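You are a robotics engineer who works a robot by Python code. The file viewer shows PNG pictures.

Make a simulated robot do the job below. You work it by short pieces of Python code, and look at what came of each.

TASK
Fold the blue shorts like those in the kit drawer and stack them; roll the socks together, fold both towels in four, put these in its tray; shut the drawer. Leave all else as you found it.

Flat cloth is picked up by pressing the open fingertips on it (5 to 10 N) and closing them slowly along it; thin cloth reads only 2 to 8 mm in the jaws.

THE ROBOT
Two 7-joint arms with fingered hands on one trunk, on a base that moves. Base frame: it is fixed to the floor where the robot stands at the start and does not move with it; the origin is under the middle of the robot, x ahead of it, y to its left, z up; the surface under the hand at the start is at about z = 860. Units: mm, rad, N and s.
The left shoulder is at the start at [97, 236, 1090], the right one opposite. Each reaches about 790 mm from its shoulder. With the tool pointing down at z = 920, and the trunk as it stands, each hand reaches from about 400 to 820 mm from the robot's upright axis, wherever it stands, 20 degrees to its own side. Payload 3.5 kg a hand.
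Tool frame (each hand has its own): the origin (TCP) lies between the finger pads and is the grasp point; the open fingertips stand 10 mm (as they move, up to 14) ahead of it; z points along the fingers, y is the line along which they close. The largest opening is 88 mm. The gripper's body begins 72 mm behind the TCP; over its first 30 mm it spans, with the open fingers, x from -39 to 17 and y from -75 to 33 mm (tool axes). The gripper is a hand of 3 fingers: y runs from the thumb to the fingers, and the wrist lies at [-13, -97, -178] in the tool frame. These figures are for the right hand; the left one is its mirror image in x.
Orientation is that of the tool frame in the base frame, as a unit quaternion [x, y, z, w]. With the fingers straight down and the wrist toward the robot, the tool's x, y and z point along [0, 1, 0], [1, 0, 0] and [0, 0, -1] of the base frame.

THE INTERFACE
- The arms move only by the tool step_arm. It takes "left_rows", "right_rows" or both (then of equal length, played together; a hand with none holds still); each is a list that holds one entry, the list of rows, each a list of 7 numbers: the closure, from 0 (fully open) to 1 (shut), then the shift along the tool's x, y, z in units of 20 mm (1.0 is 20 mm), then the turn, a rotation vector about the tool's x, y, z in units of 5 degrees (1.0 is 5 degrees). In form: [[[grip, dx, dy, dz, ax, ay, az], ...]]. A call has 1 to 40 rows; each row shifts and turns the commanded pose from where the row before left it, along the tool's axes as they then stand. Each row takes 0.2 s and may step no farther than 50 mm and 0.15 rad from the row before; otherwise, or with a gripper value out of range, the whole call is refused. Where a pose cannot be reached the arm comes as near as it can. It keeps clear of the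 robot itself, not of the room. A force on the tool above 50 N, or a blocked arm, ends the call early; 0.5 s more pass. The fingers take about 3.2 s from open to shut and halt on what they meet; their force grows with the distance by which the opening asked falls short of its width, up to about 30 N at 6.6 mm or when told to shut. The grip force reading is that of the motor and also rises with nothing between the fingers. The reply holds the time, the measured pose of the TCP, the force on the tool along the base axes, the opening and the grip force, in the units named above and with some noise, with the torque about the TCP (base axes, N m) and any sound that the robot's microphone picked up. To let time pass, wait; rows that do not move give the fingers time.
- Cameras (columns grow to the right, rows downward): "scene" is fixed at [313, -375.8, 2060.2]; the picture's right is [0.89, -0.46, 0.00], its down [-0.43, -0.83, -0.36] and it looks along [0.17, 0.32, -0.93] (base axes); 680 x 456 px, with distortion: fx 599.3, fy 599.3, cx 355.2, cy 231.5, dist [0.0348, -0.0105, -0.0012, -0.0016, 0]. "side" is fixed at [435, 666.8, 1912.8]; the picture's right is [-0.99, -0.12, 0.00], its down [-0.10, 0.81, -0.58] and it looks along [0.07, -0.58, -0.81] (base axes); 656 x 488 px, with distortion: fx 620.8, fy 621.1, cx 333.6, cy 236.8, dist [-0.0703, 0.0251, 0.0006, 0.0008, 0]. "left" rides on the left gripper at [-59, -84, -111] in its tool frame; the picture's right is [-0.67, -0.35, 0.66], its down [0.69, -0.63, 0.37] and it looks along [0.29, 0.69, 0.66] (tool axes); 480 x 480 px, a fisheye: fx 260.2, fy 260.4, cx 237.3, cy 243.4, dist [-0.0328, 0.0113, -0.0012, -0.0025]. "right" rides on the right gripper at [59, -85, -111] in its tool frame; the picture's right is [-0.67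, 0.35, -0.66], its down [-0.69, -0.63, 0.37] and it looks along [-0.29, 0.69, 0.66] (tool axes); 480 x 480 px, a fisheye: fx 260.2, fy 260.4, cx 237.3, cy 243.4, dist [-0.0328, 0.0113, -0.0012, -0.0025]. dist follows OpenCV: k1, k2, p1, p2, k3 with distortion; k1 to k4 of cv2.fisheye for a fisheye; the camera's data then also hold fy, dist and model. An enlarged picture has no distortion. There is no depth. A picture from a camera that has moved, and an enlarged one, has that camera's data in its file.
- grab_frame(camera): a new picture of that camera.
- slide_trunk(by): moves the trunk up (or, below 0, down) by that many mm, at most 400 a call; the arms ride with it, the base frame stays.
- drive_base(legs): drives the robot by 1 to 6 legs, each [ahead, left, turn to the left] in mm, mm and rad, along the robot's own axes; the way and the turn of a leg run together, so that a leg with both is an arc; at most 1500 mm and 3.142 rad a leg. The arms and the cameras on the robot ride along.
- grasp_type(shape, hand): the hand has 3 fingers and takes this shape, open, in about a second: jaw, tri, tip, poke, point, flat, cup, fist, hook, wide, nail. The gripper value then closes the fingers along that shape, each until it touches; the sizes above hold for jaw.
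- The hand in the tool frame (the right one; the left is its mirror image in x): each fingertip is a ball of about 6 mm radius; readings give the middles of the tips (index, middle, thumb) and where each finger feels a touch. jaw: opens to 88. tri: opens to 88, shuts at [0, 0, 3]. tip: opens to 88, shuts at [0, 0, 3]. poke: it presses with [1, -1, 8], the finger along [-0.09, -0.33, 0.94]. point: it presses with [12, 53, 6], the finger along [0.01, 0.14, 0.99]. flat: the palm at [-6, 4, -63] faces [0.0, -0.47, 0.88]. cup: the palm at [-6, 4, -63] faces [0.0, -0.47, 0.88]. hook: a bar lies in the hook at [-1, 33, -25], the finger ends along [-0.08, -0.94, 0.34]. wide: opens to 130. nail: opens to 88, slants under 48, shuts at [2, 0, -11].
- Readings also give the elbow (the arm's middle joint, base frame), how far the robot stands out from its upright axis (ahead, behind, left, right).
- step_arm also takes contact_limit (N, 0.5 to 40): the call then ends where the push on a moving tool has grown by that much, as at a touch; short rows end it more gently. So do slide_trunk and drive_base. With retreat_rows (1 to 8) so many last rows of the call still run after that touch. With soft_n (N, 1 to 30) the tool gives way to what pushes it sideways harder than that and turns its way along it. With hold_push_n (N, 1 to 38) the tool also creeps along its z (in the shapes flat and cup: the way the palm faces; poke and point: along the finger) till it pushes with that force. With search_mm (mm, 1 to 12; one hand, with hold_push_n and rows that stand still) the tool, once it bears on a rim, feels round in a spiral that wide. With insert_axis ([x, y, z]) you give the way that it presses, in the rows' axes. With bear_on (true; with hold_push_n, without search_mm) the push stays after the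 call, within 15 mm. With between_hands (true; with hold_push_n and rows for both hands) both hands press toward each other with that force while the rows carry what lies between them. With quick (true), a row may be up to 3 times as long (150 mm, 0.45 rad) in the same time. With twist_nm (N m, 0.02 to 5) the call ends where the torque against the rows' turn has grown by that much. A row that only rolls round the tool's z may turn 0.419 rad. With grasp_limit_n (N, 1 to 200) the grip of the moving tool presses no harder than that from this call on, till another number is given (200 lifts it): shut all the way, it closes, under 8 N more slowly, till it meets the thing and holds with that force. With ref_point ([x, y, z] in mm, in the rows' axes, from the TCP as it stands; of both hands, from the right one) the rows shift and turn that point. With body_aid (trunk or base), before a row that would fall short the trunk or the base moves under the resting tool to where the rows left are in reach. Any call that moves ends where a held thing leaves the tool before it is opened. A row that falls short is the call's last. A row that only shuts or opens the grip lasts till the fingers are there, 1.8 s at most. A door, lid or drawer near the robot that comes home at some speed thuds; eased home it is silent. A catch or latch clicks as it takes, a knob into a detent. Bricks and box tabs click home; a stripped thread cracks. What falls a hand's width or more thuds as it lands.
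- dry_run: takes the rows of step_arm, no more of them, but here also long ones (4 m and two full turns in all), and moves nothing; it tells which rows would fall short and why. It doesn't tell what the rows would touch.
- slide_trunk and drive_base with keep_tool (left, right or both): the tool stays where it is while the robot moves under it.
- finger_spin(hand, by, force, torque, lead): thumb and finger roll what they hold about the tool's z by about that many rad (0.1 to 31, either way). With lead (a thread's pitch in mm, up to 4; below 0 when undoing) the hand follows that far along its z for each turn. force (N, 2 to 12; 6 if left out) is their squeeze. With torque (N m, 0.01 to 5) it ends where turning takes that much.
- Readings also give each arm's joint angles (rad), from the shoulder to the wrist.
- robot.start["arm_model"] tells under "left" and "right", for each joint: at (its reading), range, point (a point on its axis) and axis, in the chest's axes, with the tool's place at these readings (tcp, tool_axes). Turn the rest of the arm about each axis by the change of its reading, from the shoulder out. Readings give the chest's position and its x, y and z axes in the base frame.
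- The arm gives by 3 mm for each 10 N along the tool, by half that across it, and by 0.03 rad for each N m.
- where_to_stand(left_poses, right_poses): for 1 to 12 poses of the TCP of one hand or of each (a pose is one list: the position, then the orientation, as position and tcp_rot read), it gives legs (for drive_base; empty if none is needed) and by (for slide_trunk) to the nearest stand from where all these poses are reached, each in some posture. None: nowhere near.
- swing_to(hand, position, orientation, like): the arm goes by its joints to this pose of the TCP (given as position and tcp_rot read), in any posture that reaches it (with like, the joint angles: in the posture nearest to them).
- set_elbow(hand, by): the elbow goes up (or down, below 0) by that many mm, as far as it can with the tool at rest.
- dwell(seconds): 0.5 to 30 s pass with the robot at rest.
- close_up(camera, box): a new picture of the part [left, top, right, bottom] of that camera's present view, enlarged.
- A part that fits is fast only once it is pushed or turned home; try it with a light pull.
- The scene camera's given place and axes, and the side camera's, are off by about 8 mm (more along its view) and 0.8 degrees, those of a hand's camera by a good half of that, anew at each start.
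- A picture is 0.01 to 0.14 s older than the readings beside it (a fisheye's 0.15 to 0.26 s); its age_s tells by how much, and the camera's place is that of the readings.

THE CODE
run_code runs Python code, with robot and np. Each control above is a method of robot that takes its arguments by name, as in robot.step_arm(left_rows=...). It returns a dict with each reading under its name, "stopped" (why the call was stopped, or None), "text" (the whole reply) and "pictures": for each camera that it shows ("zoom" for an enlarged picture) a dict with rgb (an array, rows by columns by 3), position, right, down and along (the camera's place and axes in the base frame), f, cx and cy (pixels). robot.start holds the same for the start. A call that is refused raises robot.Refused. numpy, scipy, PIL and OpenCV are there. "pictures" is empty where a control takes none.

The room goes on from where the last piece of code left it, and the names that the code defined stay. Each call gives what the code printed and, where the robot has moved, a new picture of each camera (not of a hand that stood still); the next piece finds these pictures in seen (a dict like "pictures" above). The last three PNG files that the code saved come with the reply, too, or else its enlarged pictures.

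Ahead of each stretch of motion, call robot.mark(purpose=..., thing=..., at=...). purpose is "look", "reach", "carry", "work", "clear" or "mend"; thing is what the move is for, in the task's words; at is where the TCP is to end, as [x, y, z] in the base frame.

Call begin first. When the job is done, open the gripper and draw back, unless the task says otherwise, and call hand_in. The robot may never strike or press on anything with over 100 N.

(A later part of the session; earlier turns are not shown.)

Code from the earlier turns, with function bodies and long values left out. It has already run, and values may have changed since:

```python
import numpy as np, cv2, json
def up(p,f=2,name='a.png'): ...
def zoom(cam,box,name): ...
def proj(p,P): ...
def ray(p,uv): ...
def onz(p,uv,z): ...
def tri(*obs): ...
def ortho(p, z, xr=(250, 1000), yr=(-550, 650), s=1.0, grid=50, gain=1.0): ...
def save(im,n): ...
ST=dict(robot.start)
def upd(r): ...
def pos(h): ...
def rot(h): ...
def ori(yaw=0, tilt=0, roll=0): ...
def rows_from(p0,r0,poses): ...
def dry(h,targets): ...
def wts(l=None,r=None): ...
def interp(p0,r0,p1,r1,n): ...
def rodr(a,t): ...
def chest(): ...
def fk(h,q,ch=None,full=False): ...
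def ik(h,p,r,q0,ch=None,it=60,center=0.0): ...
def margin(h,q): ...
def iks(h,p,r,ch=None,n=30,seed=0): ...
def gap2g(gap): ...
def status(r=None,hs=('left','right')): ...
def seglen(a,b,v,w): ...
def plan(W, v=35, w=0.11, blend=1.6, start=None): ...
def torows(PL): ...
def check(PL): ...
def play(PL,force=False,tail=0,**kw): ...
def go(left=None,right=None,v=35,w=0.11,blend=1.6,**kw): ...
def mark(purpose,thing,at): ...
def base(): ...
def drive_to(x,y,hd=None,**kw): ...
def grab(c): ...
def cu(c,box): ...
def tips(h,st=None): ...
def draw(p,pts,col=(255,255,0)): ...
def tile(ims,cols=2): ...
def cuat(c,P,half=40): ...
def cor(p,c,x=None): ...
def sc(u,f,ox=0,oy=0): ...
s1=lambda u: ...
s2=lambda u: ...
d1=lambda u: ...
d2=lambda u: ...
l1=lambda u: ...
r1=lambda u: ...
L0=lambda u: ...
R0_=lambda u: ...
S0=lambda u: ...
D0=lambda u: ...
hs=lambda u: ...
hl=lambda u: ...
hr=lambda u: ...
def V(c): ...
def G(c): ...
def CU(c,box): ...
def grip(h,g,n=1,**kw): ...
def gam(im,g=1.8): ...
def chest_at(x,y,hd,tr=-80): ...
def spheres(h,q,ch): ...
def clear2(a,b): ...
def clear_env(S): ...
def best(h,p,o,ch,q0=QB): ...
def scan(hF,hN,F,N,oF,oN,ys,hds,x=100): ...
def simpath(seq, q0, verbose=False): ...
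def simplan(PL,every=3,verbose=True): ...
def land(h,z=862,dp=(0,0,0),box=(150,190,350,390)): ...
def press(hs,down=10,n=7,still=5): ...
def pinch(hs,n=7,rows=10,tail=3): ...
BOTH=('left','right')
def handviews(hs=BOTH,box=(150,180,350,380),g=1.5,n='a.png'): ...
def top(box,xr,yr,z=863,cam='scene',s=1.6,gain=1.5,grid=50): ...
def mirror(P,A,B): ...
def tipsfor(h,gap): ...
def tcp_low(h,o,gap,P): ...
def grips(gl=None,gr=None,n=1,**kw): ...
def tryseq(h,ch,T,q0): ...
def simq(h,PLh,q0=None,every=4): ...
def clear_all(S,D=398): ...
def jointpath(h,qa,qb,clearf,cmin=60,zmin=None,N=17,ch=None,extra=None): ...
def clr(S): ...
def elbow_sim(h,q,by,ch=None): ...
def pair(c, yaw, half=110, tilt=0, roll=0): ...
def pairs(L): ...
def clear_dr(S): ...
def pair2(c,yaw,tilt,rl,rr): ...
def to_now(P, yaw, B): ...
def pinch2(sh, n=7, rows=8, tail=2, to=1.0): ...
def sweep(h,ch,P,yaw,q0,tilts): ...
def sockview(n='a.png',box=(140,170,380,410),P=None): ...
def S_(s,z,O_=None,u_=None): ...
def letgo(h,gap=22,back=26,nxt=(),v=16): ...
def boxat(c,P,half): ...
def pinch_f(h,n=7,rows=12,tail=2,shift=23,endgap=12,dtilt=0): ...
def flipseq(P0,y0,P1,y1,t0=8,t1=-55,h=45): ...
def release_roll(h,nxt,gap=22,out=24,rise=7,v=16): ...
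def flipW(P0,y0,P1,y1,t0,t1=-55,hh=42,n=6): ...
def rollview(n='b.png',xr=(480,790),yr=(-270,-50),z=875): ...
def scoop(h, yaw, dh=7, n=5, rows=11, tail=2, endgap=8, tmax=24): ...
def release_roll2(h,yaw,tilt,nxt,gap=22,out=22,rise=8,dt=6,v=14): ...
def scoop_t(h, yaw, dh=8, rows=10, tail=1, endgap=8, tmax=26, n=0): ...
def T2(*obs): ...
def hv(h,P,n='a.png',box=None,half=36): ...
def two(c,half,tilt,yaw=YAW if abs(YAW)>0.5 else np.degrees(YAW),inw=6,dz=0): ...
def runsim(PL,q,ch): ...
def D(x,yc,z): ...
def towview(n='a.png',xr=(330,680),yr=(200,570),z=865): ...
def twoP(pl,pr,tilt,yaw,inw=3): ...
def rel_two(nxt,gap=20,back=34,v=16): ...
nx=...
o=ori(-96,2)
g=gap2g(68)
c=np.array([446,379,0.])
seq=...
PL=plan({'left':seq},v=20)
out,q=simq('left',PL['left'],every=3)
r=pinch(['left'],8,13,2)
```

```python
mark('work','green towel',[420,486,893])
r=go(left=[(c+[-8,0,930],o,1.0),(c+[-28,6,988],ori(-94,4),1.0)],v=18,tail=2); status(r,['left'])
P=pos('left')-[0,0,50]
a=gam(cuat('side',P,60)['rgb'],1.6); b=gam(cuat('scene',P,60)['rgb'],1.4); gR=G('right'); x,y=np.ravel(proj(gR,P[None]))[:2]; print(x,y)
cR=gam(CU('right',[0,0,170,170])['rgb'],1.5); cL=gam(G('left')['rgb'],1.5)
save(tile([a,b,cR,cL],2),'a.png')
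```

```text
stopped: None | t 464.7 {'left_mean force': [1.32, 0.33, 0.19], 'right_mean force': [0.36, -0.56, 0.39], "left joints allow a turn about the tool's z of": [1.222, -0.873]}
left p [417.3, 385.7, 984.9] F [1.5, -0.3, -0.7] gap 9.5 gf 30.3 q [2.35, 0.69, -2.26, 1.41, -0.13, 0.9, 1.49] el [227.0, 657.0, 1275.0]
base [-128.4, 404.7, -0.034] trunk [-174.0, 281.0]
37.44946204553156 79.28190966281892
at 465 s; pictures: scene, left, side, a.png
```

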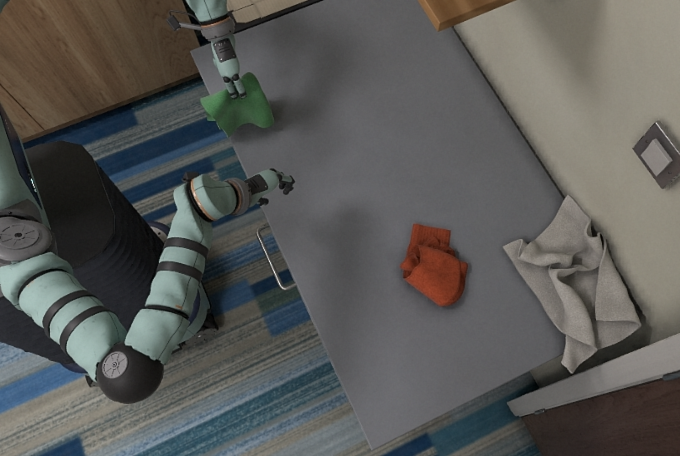

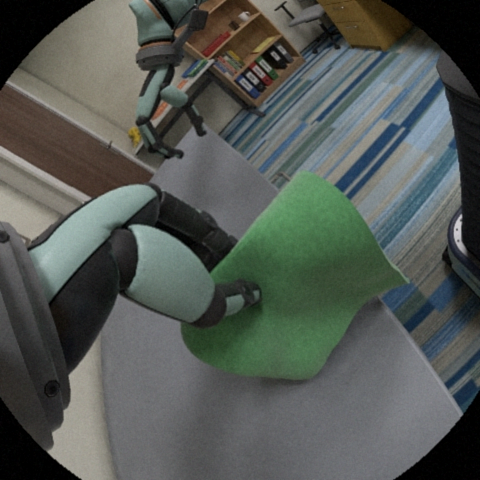

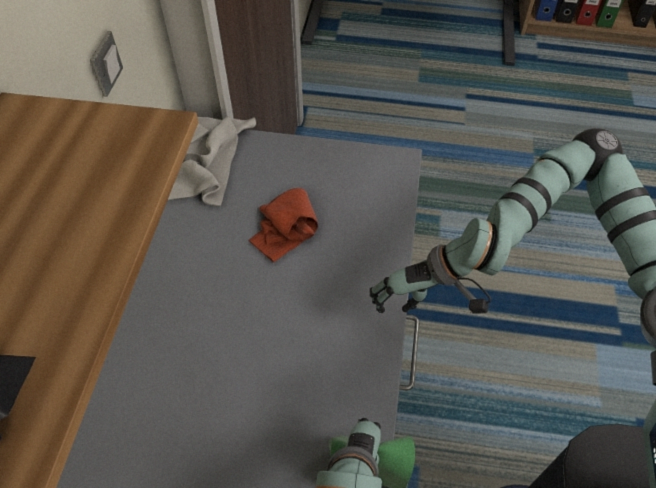

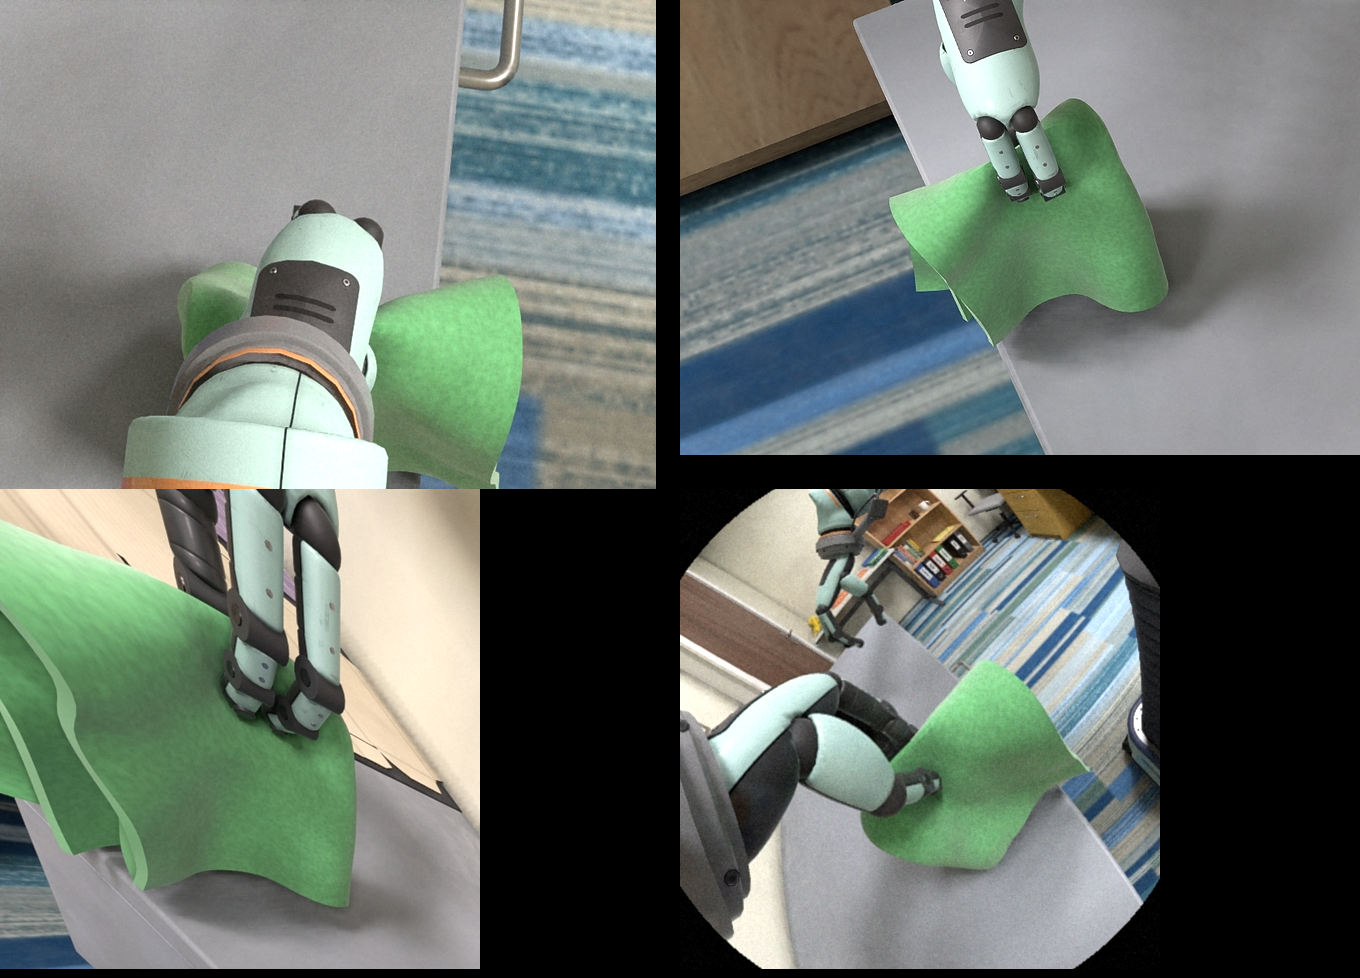

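```python
W=[(np.array([420,392,990.]),ori(-93,32),1.0),(np.array([422,440,957.]),ori(-93,42),1.0),(np.array([424,485,915.]),ori(-93,45),1.0),(np.array([425,506,886.]),ori(-93,45),1.0)]
PL=plan({'left':W},v=16,w=0.11,blend=1.2); print(simplan(PL,verbose=False))
r=play(PL,tail=2); status(r,['left'])
P=np.array([420,450,880.]); b=gam(cuat('scene',P,55)['rgb'],1.4); cR=gam(CU('right',[0,20,150,170])['rgb'],1.5); cL=gam(G('left')['rgb'],1.5)
save(tile([b,ortho(CU('scene',[180,30,310,150]),872,(300,540),(340,600),1.9,25,1.4),cR,cL],2),'a.png')
```

```text
[208.39  20.41   0.33]
stopped: None | t 471.0 {'left_mean force': [0.07, -2.96, 2.9], 'right_mean force': [0.17, -0.39, 0.53], "left joints allow a turn about the tool's z of": [6.283, -3.665]}
left p [424.7, 504.9, 885.1] F [0.2, -2.5, 2.5] gap 7.5 gf 30.6 q [1.55, 1.05, -1.79, 1.32, 0.03, 1.24, 0.65] el [223.0, 808.0, 1094.0]
base [-128.4, 404.7, -0.034] trunk [-174.0, 281.0]
at 471 s; pictures: scene, left, side, a.png
```

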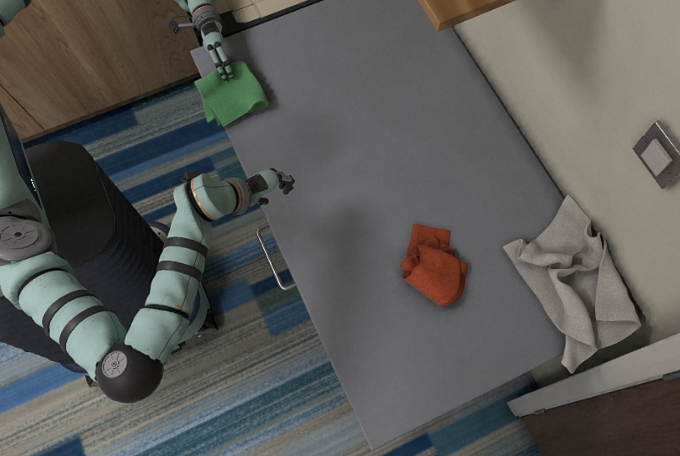

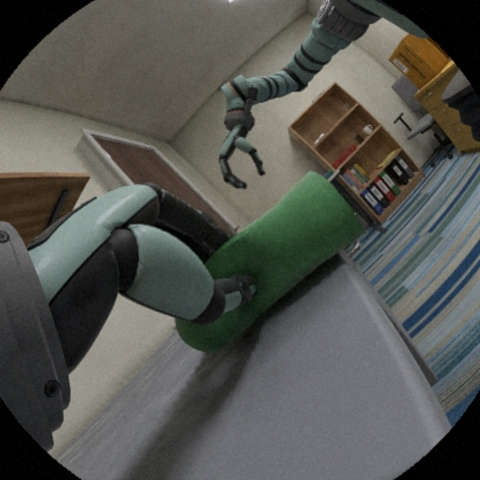

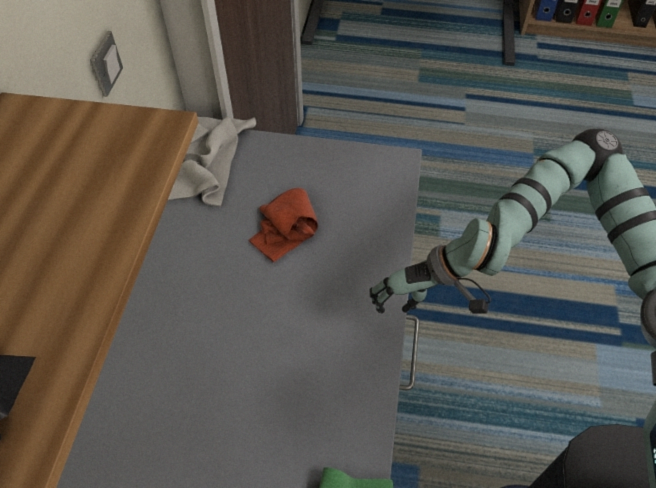

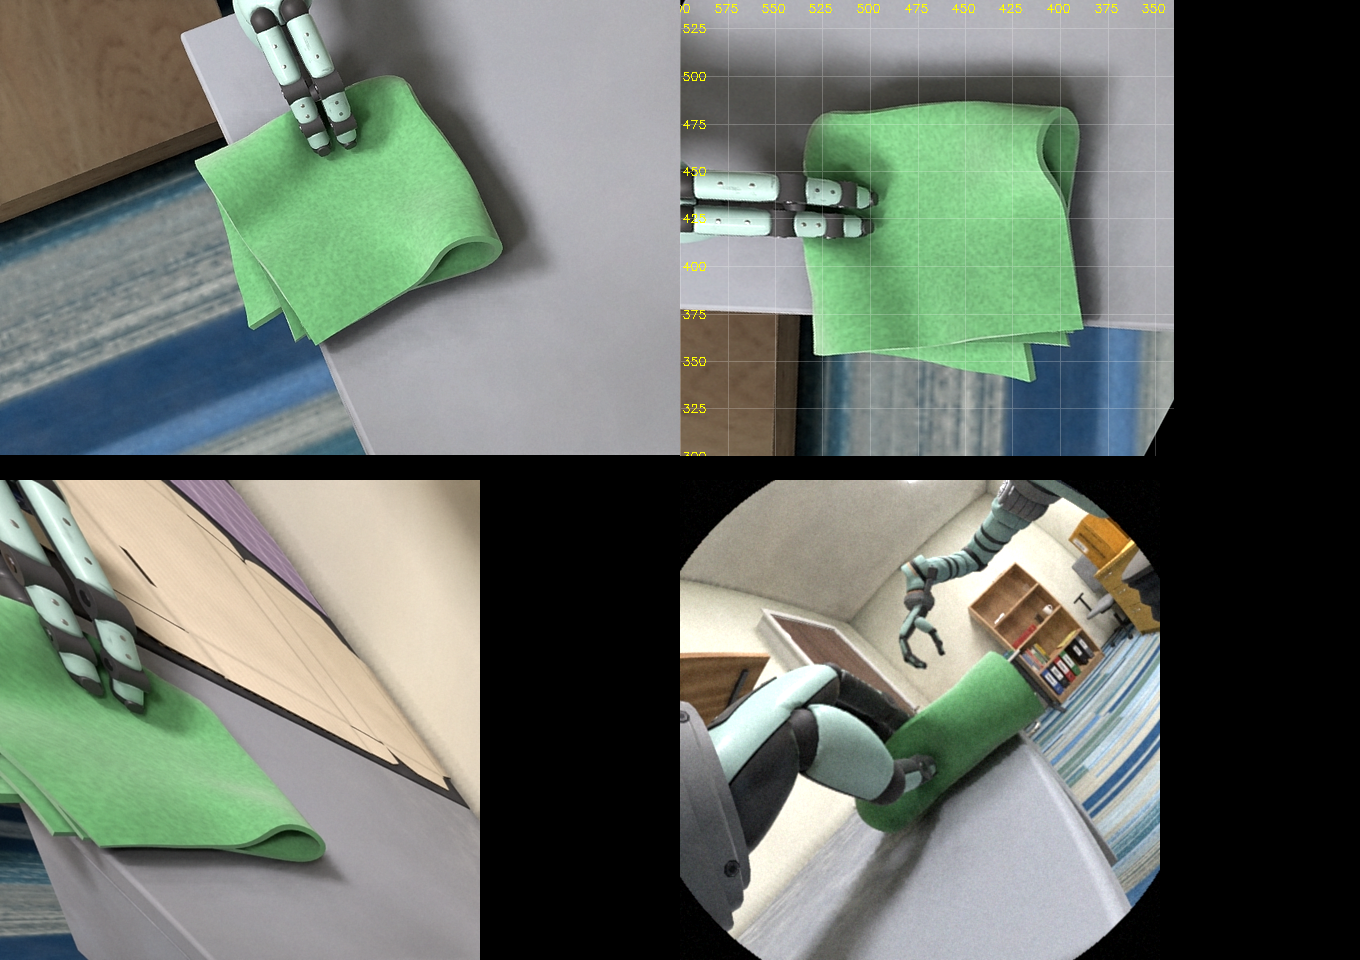

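```python
r=go(left=[(np.array([437,510,885.]),ori(-93,45),1.0)],v=8)
def rel_one(h,nxt,gap=26,back=36,v=16,rise=4):
    p=pos(h); o=rot(h); g=gap2g(gap); yv=o.apply([0,1,0]); d=-o.apply([0,0,1]); d[2]=0; d/=np.linalg.norm(d); sh=(gap-ST[h+'_finger_gap'])/2-1
    PL=[(p+yv*sh*t+d*4*t,o,g) for t in (0.3,0.6,0.9,1)]
    P2=plan({h:[(PL[-1][0]+d*back+[0,0,rise],o,g)]+nxt},v=v,w=0.13,blend=1.3,start={h:PL[-1]})
    return {h:PL+P2[h]}
PL=rel_one('left',[(np.array([430,570,965.]),ori(-80,28),gap2g(30))],gap=28,back=42); print(simplan(PL,verbose=False))
mark('clear','green towel',[430,570,965])
r=play(PL,tail=2); status(r,['left'])
P=np.array([430,455,875.]); pS=CU('scene',[185,45,295,140]); pR=CU('right',[0,20,150,170]); pL=CU('left',[200,140,460,400])
save(tile([gam(pS['rgb'],1.4),ortho(pS,872,(300,540),(340,600),1.9,25,1.4),gam(pR['rgb'],1.5),gam(pL['rgb'],1.5)],2),'a.png')
```

```text
[364.61  20.56   0.57]
stopped: None | t 475.4 {'left_mean force': [0.72, -1.66, -1.37], 'right_mean force': [-0.07, -0.57, 1.3], "left joints allow a turn about the tool's z of": [6.283, -3.316]}
left p [430.1, 571.3, 964.2] F [0.7, -1.6, -0.1] gap 30.3 gf 0.0 q [1.94, 1.34, -2.0, 1.6, -0.08, 0.92, 1.12] el [170.0, 849.0, 1192.0]
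base [-128.4, 404.7, -0.034] trunk [-174.0, 281.0]
at 475 s; pictures: scene, left, side, a.png
```

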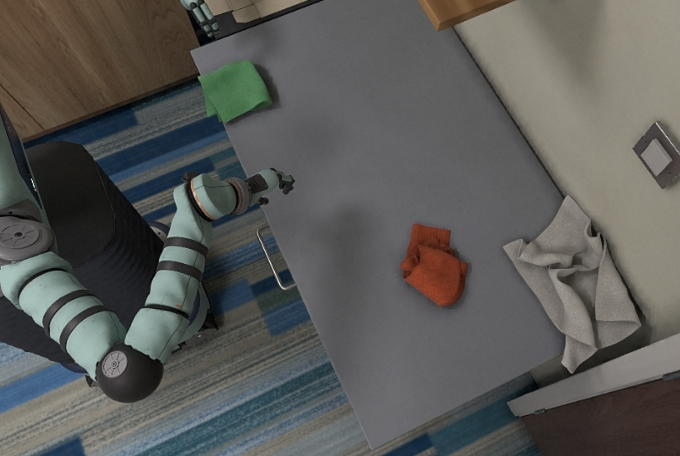

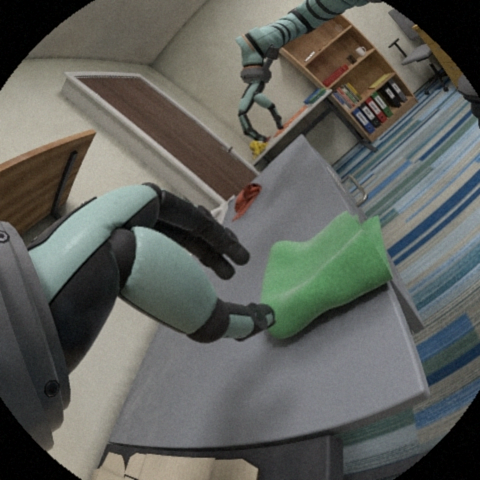

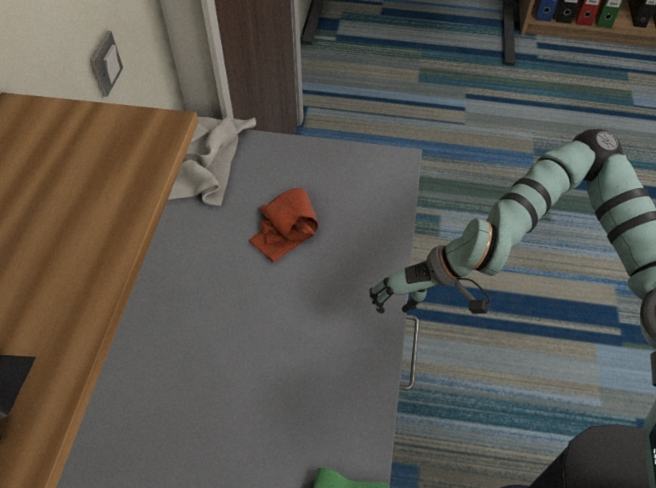

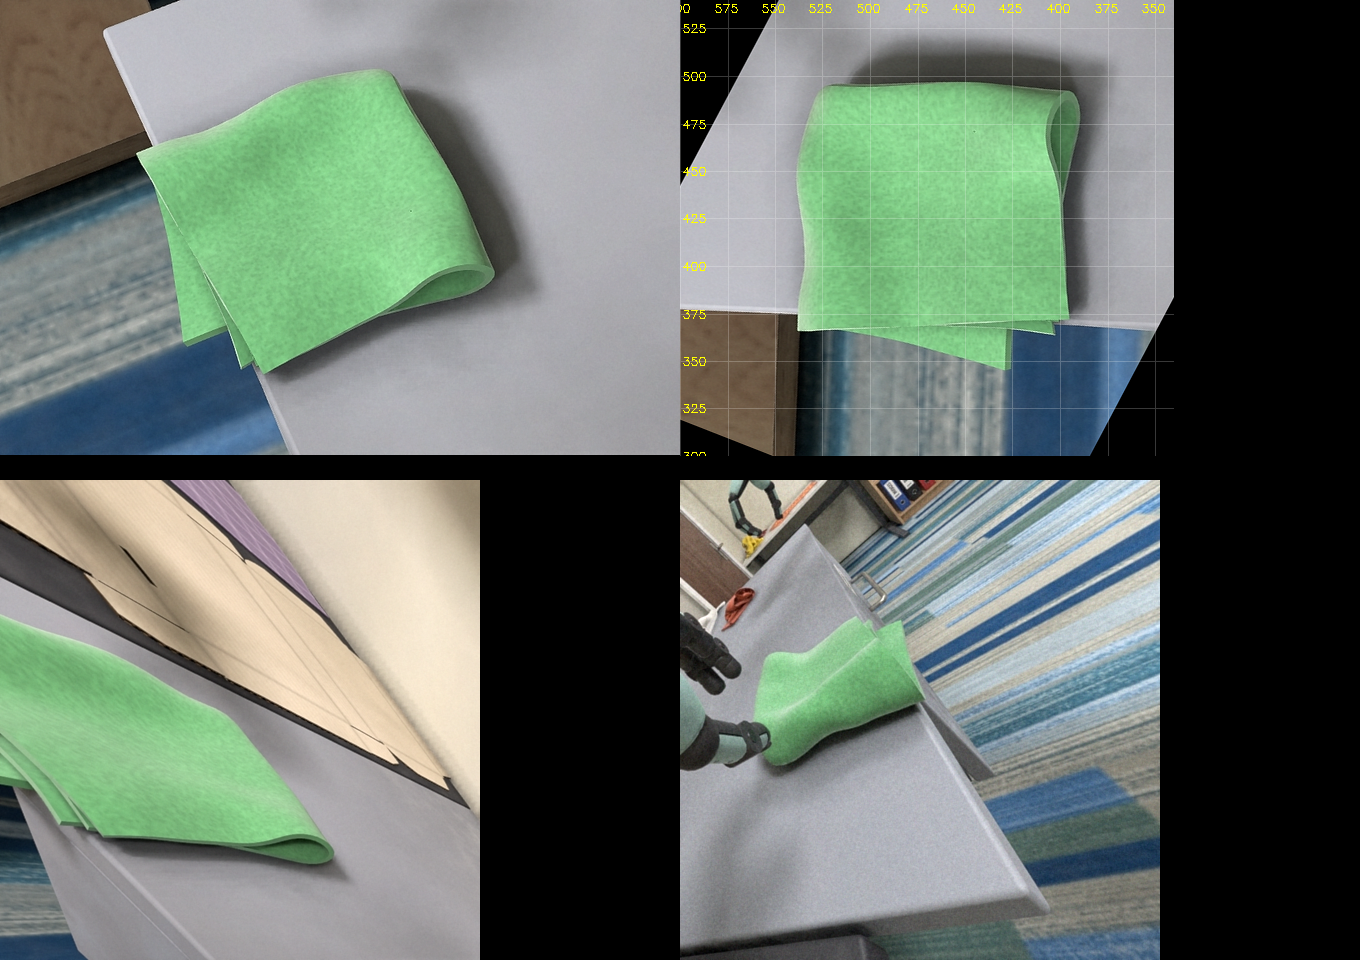

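```python
pD=CU('side',[305,455,400,488]); pR=CU('right',[0,60,120,180])
save(tile([cv2.resize(gam(pS['rgb'],1.4),None,fx=1.0,fy=1.0),gam(pD['rgb'],1.5),cv2.resize(gam(pR['rgb'],1.6),None,fx=1.4,fy=1.4)],2),'a.png'); print(pD['rgb'].shape)
```

```text
(489, 656, 3)
at 475 s; pictures: a.png
```

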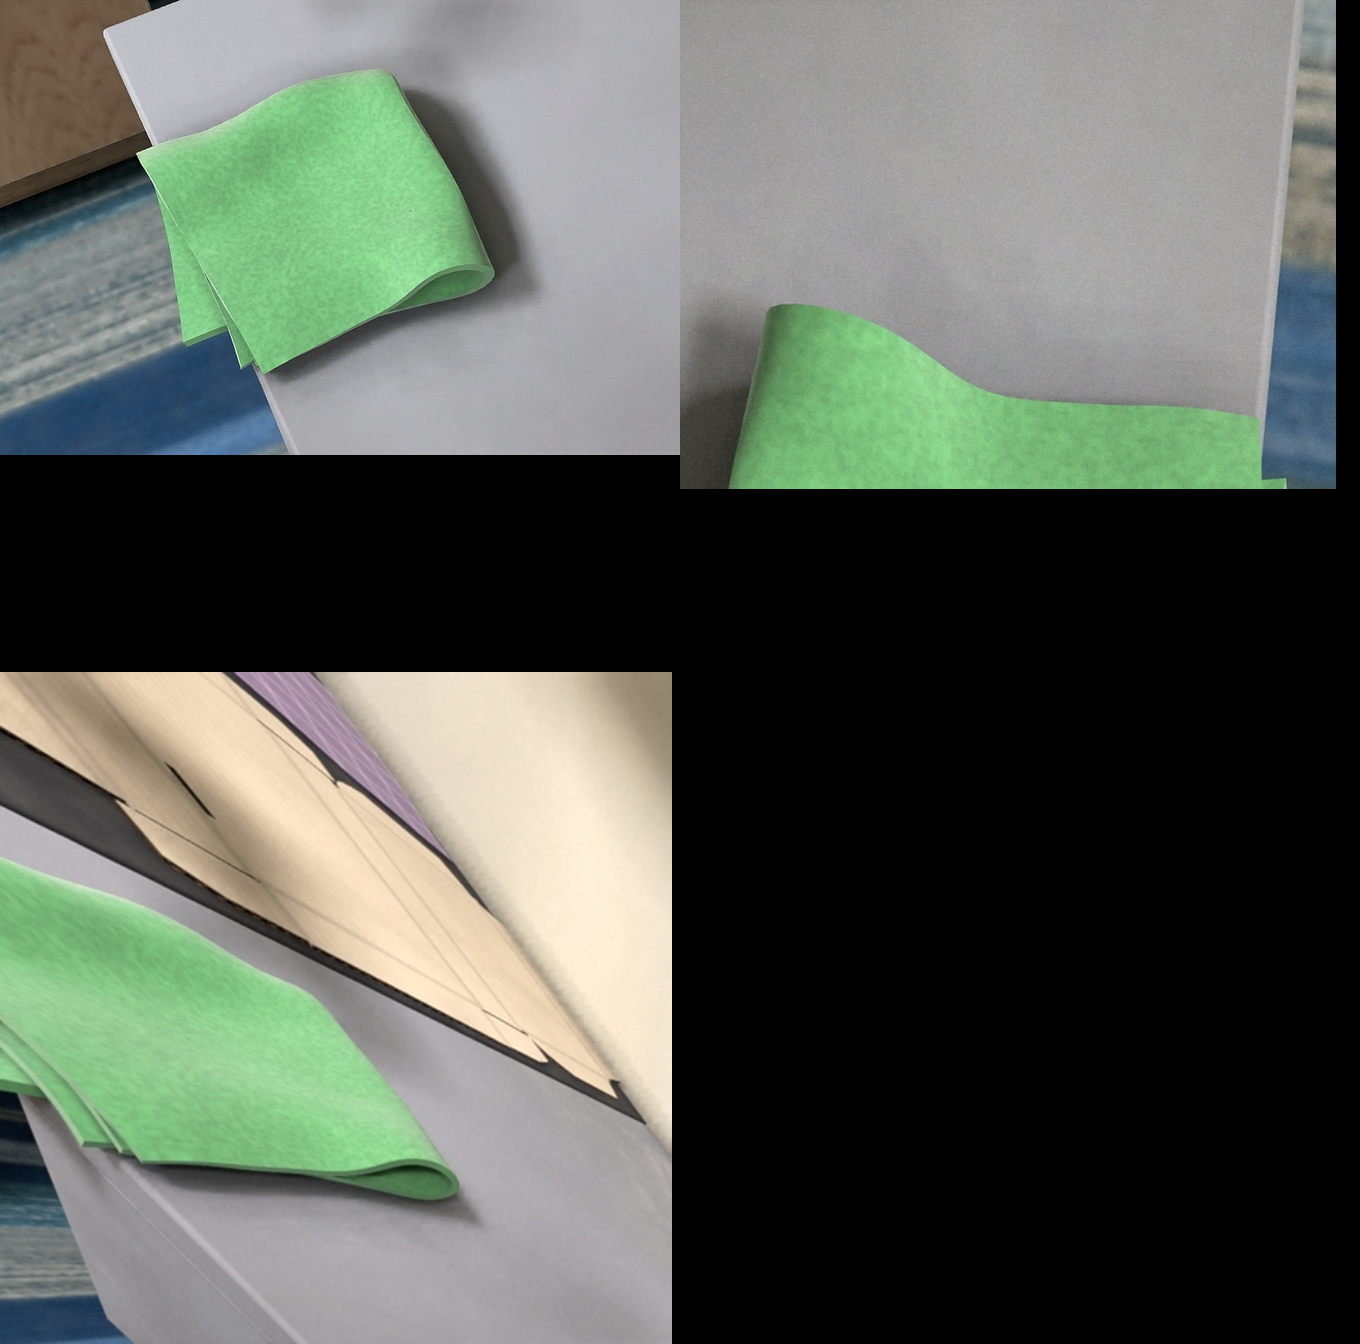

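```python
pS2=CU('scene',[192,85,242,130]); pR=CU('right',[0,110,70,180]); pL2=CU('left',[330,190,410,270])
save(tile([gam(pS2['rgb'],1.3),cv2.resize(gam(pR['rgb'],1.6),None,fx=1.3,fy=1.3),cv2.resize(gam(pL2['rgb'],1.5),None,fx=1.3,fy=1.3)],2),'a.png')
```

```text
at 475 s; pictures: a.png
```

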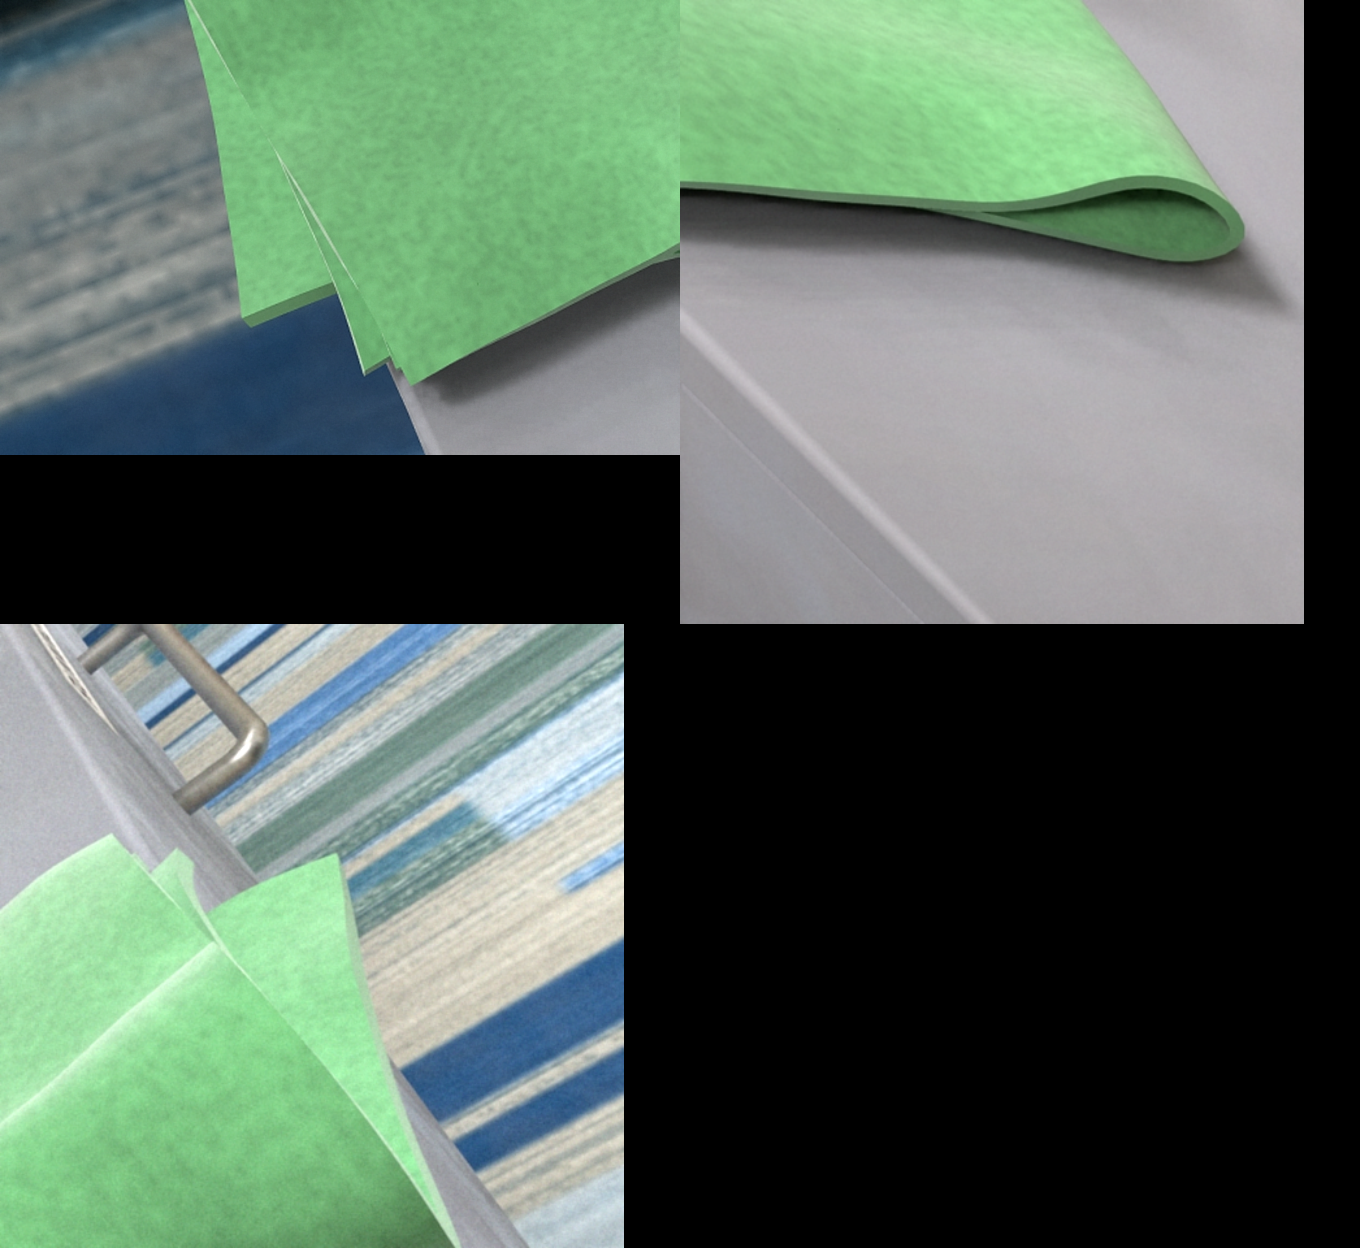

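```python
g=gap2g(34)
PL=plan({'right':[(np.array([415,260,945.]),ori(55,25),g),(np.array([430,352,893.]),ori(88,42),g)]},v=24,w=0.13); print(simplan(PL,verbose=False),simq('right',PL['right'])[1].round(2))
mark('mend','green towel',[430,410,882])
r=play(PL,tail=2); status(r,['right'])
pR=CU('right',[110,130,350,370]); save(cv2.resize(gam(pR['rgb'],1.7),None,fx=2,fy=2),'a.png')
```

```text
[213.87  34.47   0.21] [ 1.06  0.72 -0.73  1.32  2.65 -1.14 -1.05]
stopped: None | t 479.7 {'left_mean force': [1.72, -0.95, -0.05], 'right_mean force': [-0.81, 0.28, -0.16], "right joints allow a turn about the tool's z of": [0.873, -3.491]}
right p [431.1, 350.2, 892.2] F [-1.0, 1.0, -0.4] gap 32.3 gf 0.0 q [1.02, 0.69, -0.65, 1.34, 2.58, -1.18, -0.99] el [179.0, 25.0, 947.0]
base [-128.4, 404.7, -0.034] trunk [-174.0, 281.0]
at 480 s; pictures: scene, right, side, a.png
```

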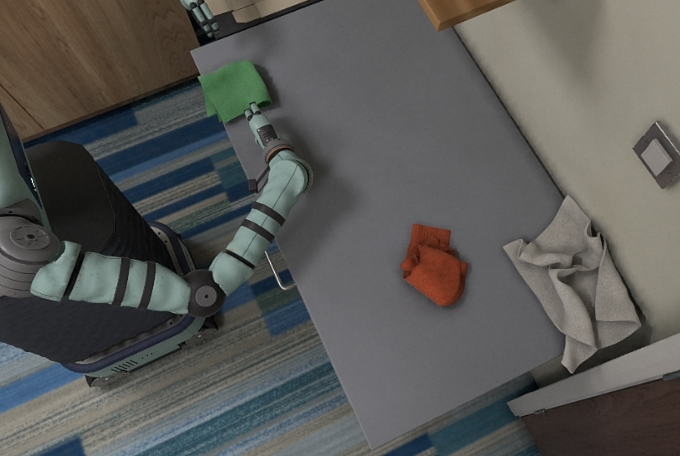

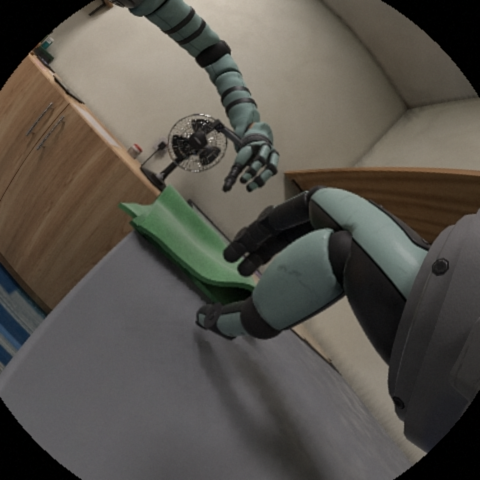

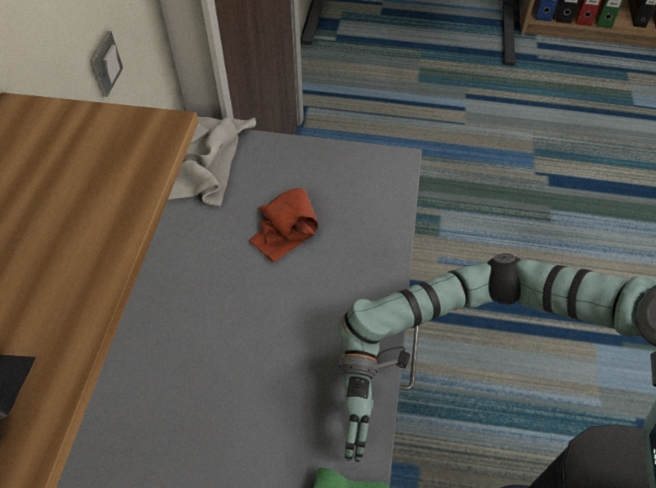

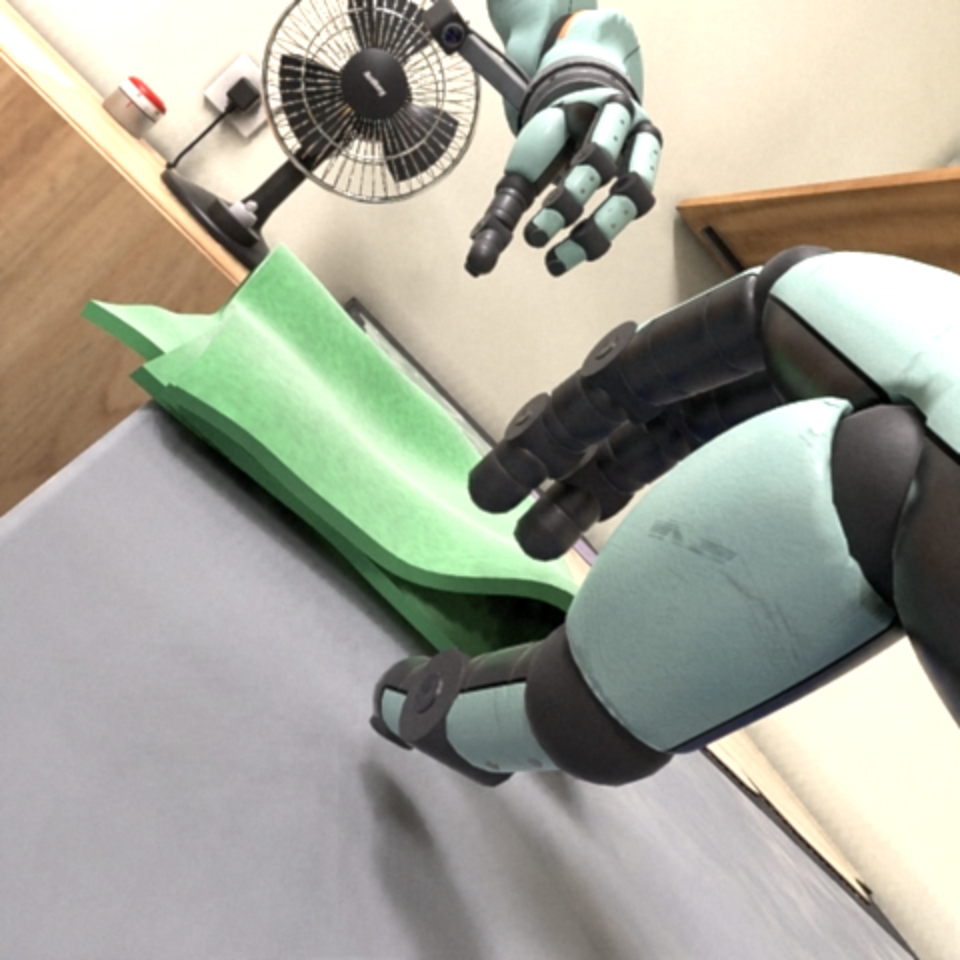

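```python
def ony(p,uv,y):
    o_,d=ray(p,uv); return (o_+d*(y-o_[1])/d[1]).round(1)
print('top corner',T2((pR,(170,385),2),(pS2,(412,383),1)))
print('2nd corner',T2((pR,(132,377),2),(pS2,(365,374),1)))
print('low corner',T2((pR,(88,308),2),(pS2,(247,322),1)))
print('loop start',T2((pR,(395,560),2),(pS,(385,315),1)))
for uv in [(220,455),(280,500),(340,552),(390,603),(440,652)]: print(uv,ony(pR,np.array(uv)/2,396),ony(pR,np.array(uv)/2,402))
print('loop far',T2((pS,(493,272),1),(CU('side',[305,455,400,488]),(90,320),1)))
```

```text
top corner (array([373. , 396.2, 871. ]), [0.4, 0.4])
2nd corner (array([365.8, 408.1, 863.7]), [1.3, 1.3])
low corner (array([347.6, 434.7, 861.6]), [1.4, 1.4])
loop start (array([435. , 396.2, 875. ]), [1.1, 1.1])
(220, 455) [390.3 396.  867. ] [390.9 402.  865.3]
(280, 500) [405.8 396.  868.2] [407.  402.  866.6]
(340, 552) [423.5 396.  868.3] [425.3 402.  866.7]
(390, 603) [440.5 396.  867.1] [442.8 402.  865.5]
(440, 652) [458.1 396.  866.2] [461.  402.  864.5]
loop far (array([489.5, 390.3, 879.7]), [1.1, 1.1])
at 480 s; pictures: 851_zoom.png
```

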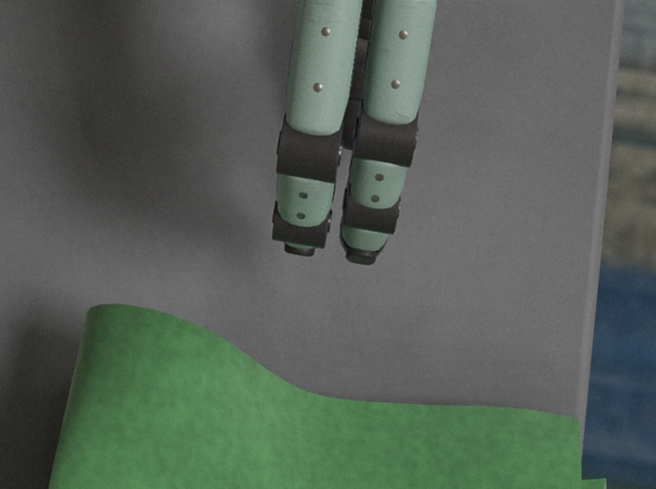

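```python
o=ori(89,21); g=gap2g(30)
r=go(right=[(np.array([430,392,897.]),ori(89,26),g),(np.array([430,403,882.]),o,g)],v=14)
r=press(['right'],down=5,n=5,still=4); print(pos('right'),tips('right').round(1),ST.get('right_touch'),ST['right_ft_force'])
a=cv2.resize(gam(CU('right',[110,150,330,370])['rgb'],1.7),(640,640))
r=scoop('right',89,dh=11,n=4,rows=10,endgap=8,tmax=38); status(r,['right']); print(tips('right').round(1))
b=cv2.resize(gam(CU('right',[110,150,330,370])['rgb'],1.7),(640,640)); save(np.hstack([a,b]),'a.png')
save(gam(CU('scene',[185,45,295,140])['rgb'],1.4),'b.png')
```

```text
[429.6 404.4 878.5] [[424.5 425.6 883.2]
 [438.9 424.9 882.9]
 [429.7 386.1 868.1]] [None, None, [3.1, -23.9, 10.6]] [-0.9, -1.3, 4.9]
stopped: None | t 485.9 {'left_mean force': [0.41, -1.18, 1.21], 'right_mean force': [-1.1, -0.27, 4.02], "right joints allow a turn about the tool's z of": [0.524, -3.316]}
right p [430.0, 416.6, 876.9] F [-0.6, -0.9, 4.5] gap 5.4 gf 30.0 q [1.08, 0.54, -0.68, 1.29, 2.37, -1.12, -0.91] el [197.0, 71.0, 938.0]
base [-128.4, 404.7, -0.034] trunk [-174.0, 281.0]
[[425.8 427.9 880.5]
 [439.  420.9 879. ]
 [427.2 416.6 877.1]]
at 486 s; pictures: scene, right, side, a.png, b.png
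```

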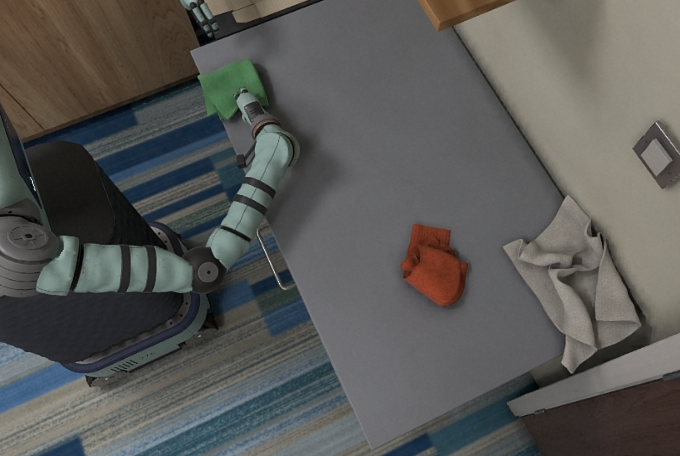

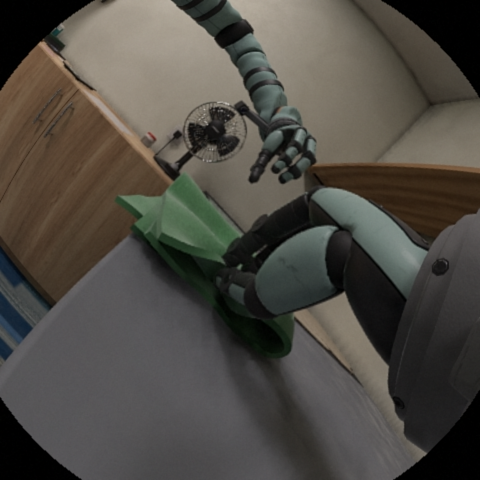

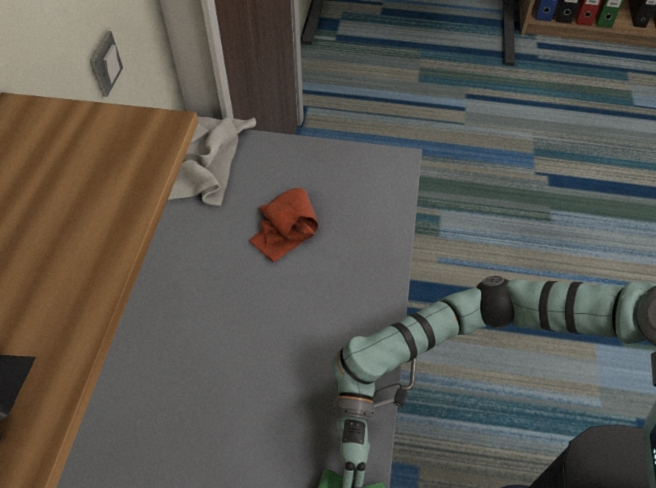

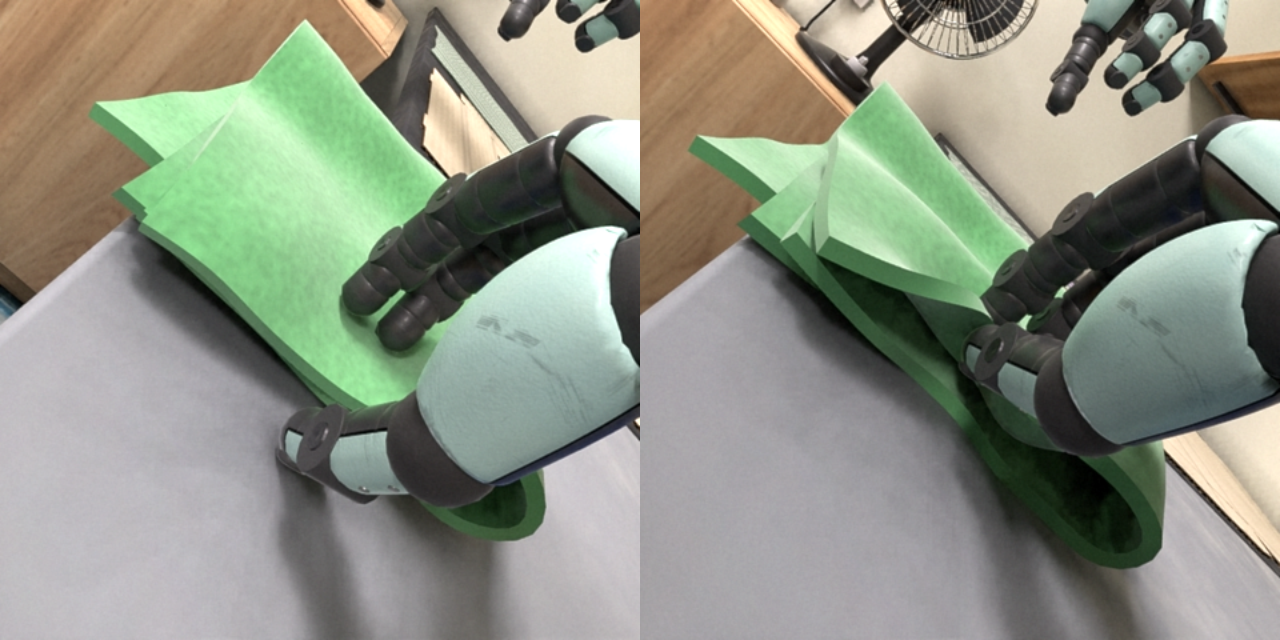

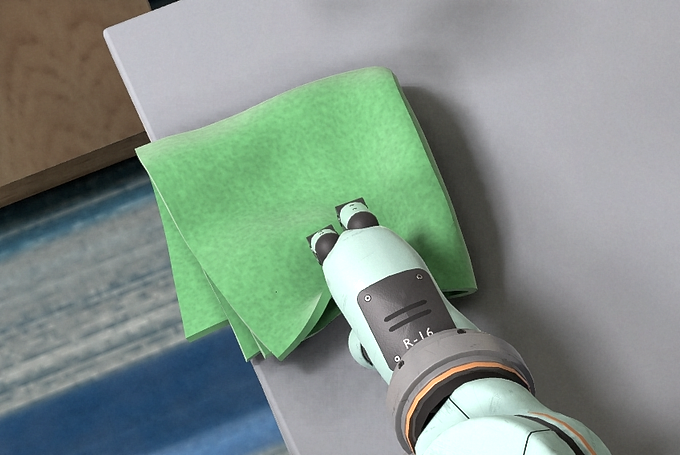

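```python
import inspect
print(pos('right'),pos('left'),base() if callable(base) else base)
```

```text
[430.  416.6 876.9] [429.9 571.4 964.5] [-128.4    404.7     -0.034]
at 486 s; pictures: none, as the robot has not moved
```

```python
a=gam(CU('scene',[185,45,295,140])['rgb'],1.4); b=gam(G('right')['rgb'],1.4); c=gam(G('left')['rgb'],1.4)
save(tile([cv2.resize(a,(640,553)),cv2.resize(b,(553,553)),cv2.resize(c,(553,553)),cv2.resize(gam(CU('right',(100,170,340,410))['rgb'],1.4),(553,553))],2),'a.png')
save(cv2.resize(gam(G('scene')['rgb'],1.2),None,fx=2,fy=2),'b.png')
save(cv2.resize(gam(G('side')['rgb'],1.3),None,fx=2,fy=2),'c.png')
```

```text
at 486 s; pictures: a.png, b.png, c.png
```

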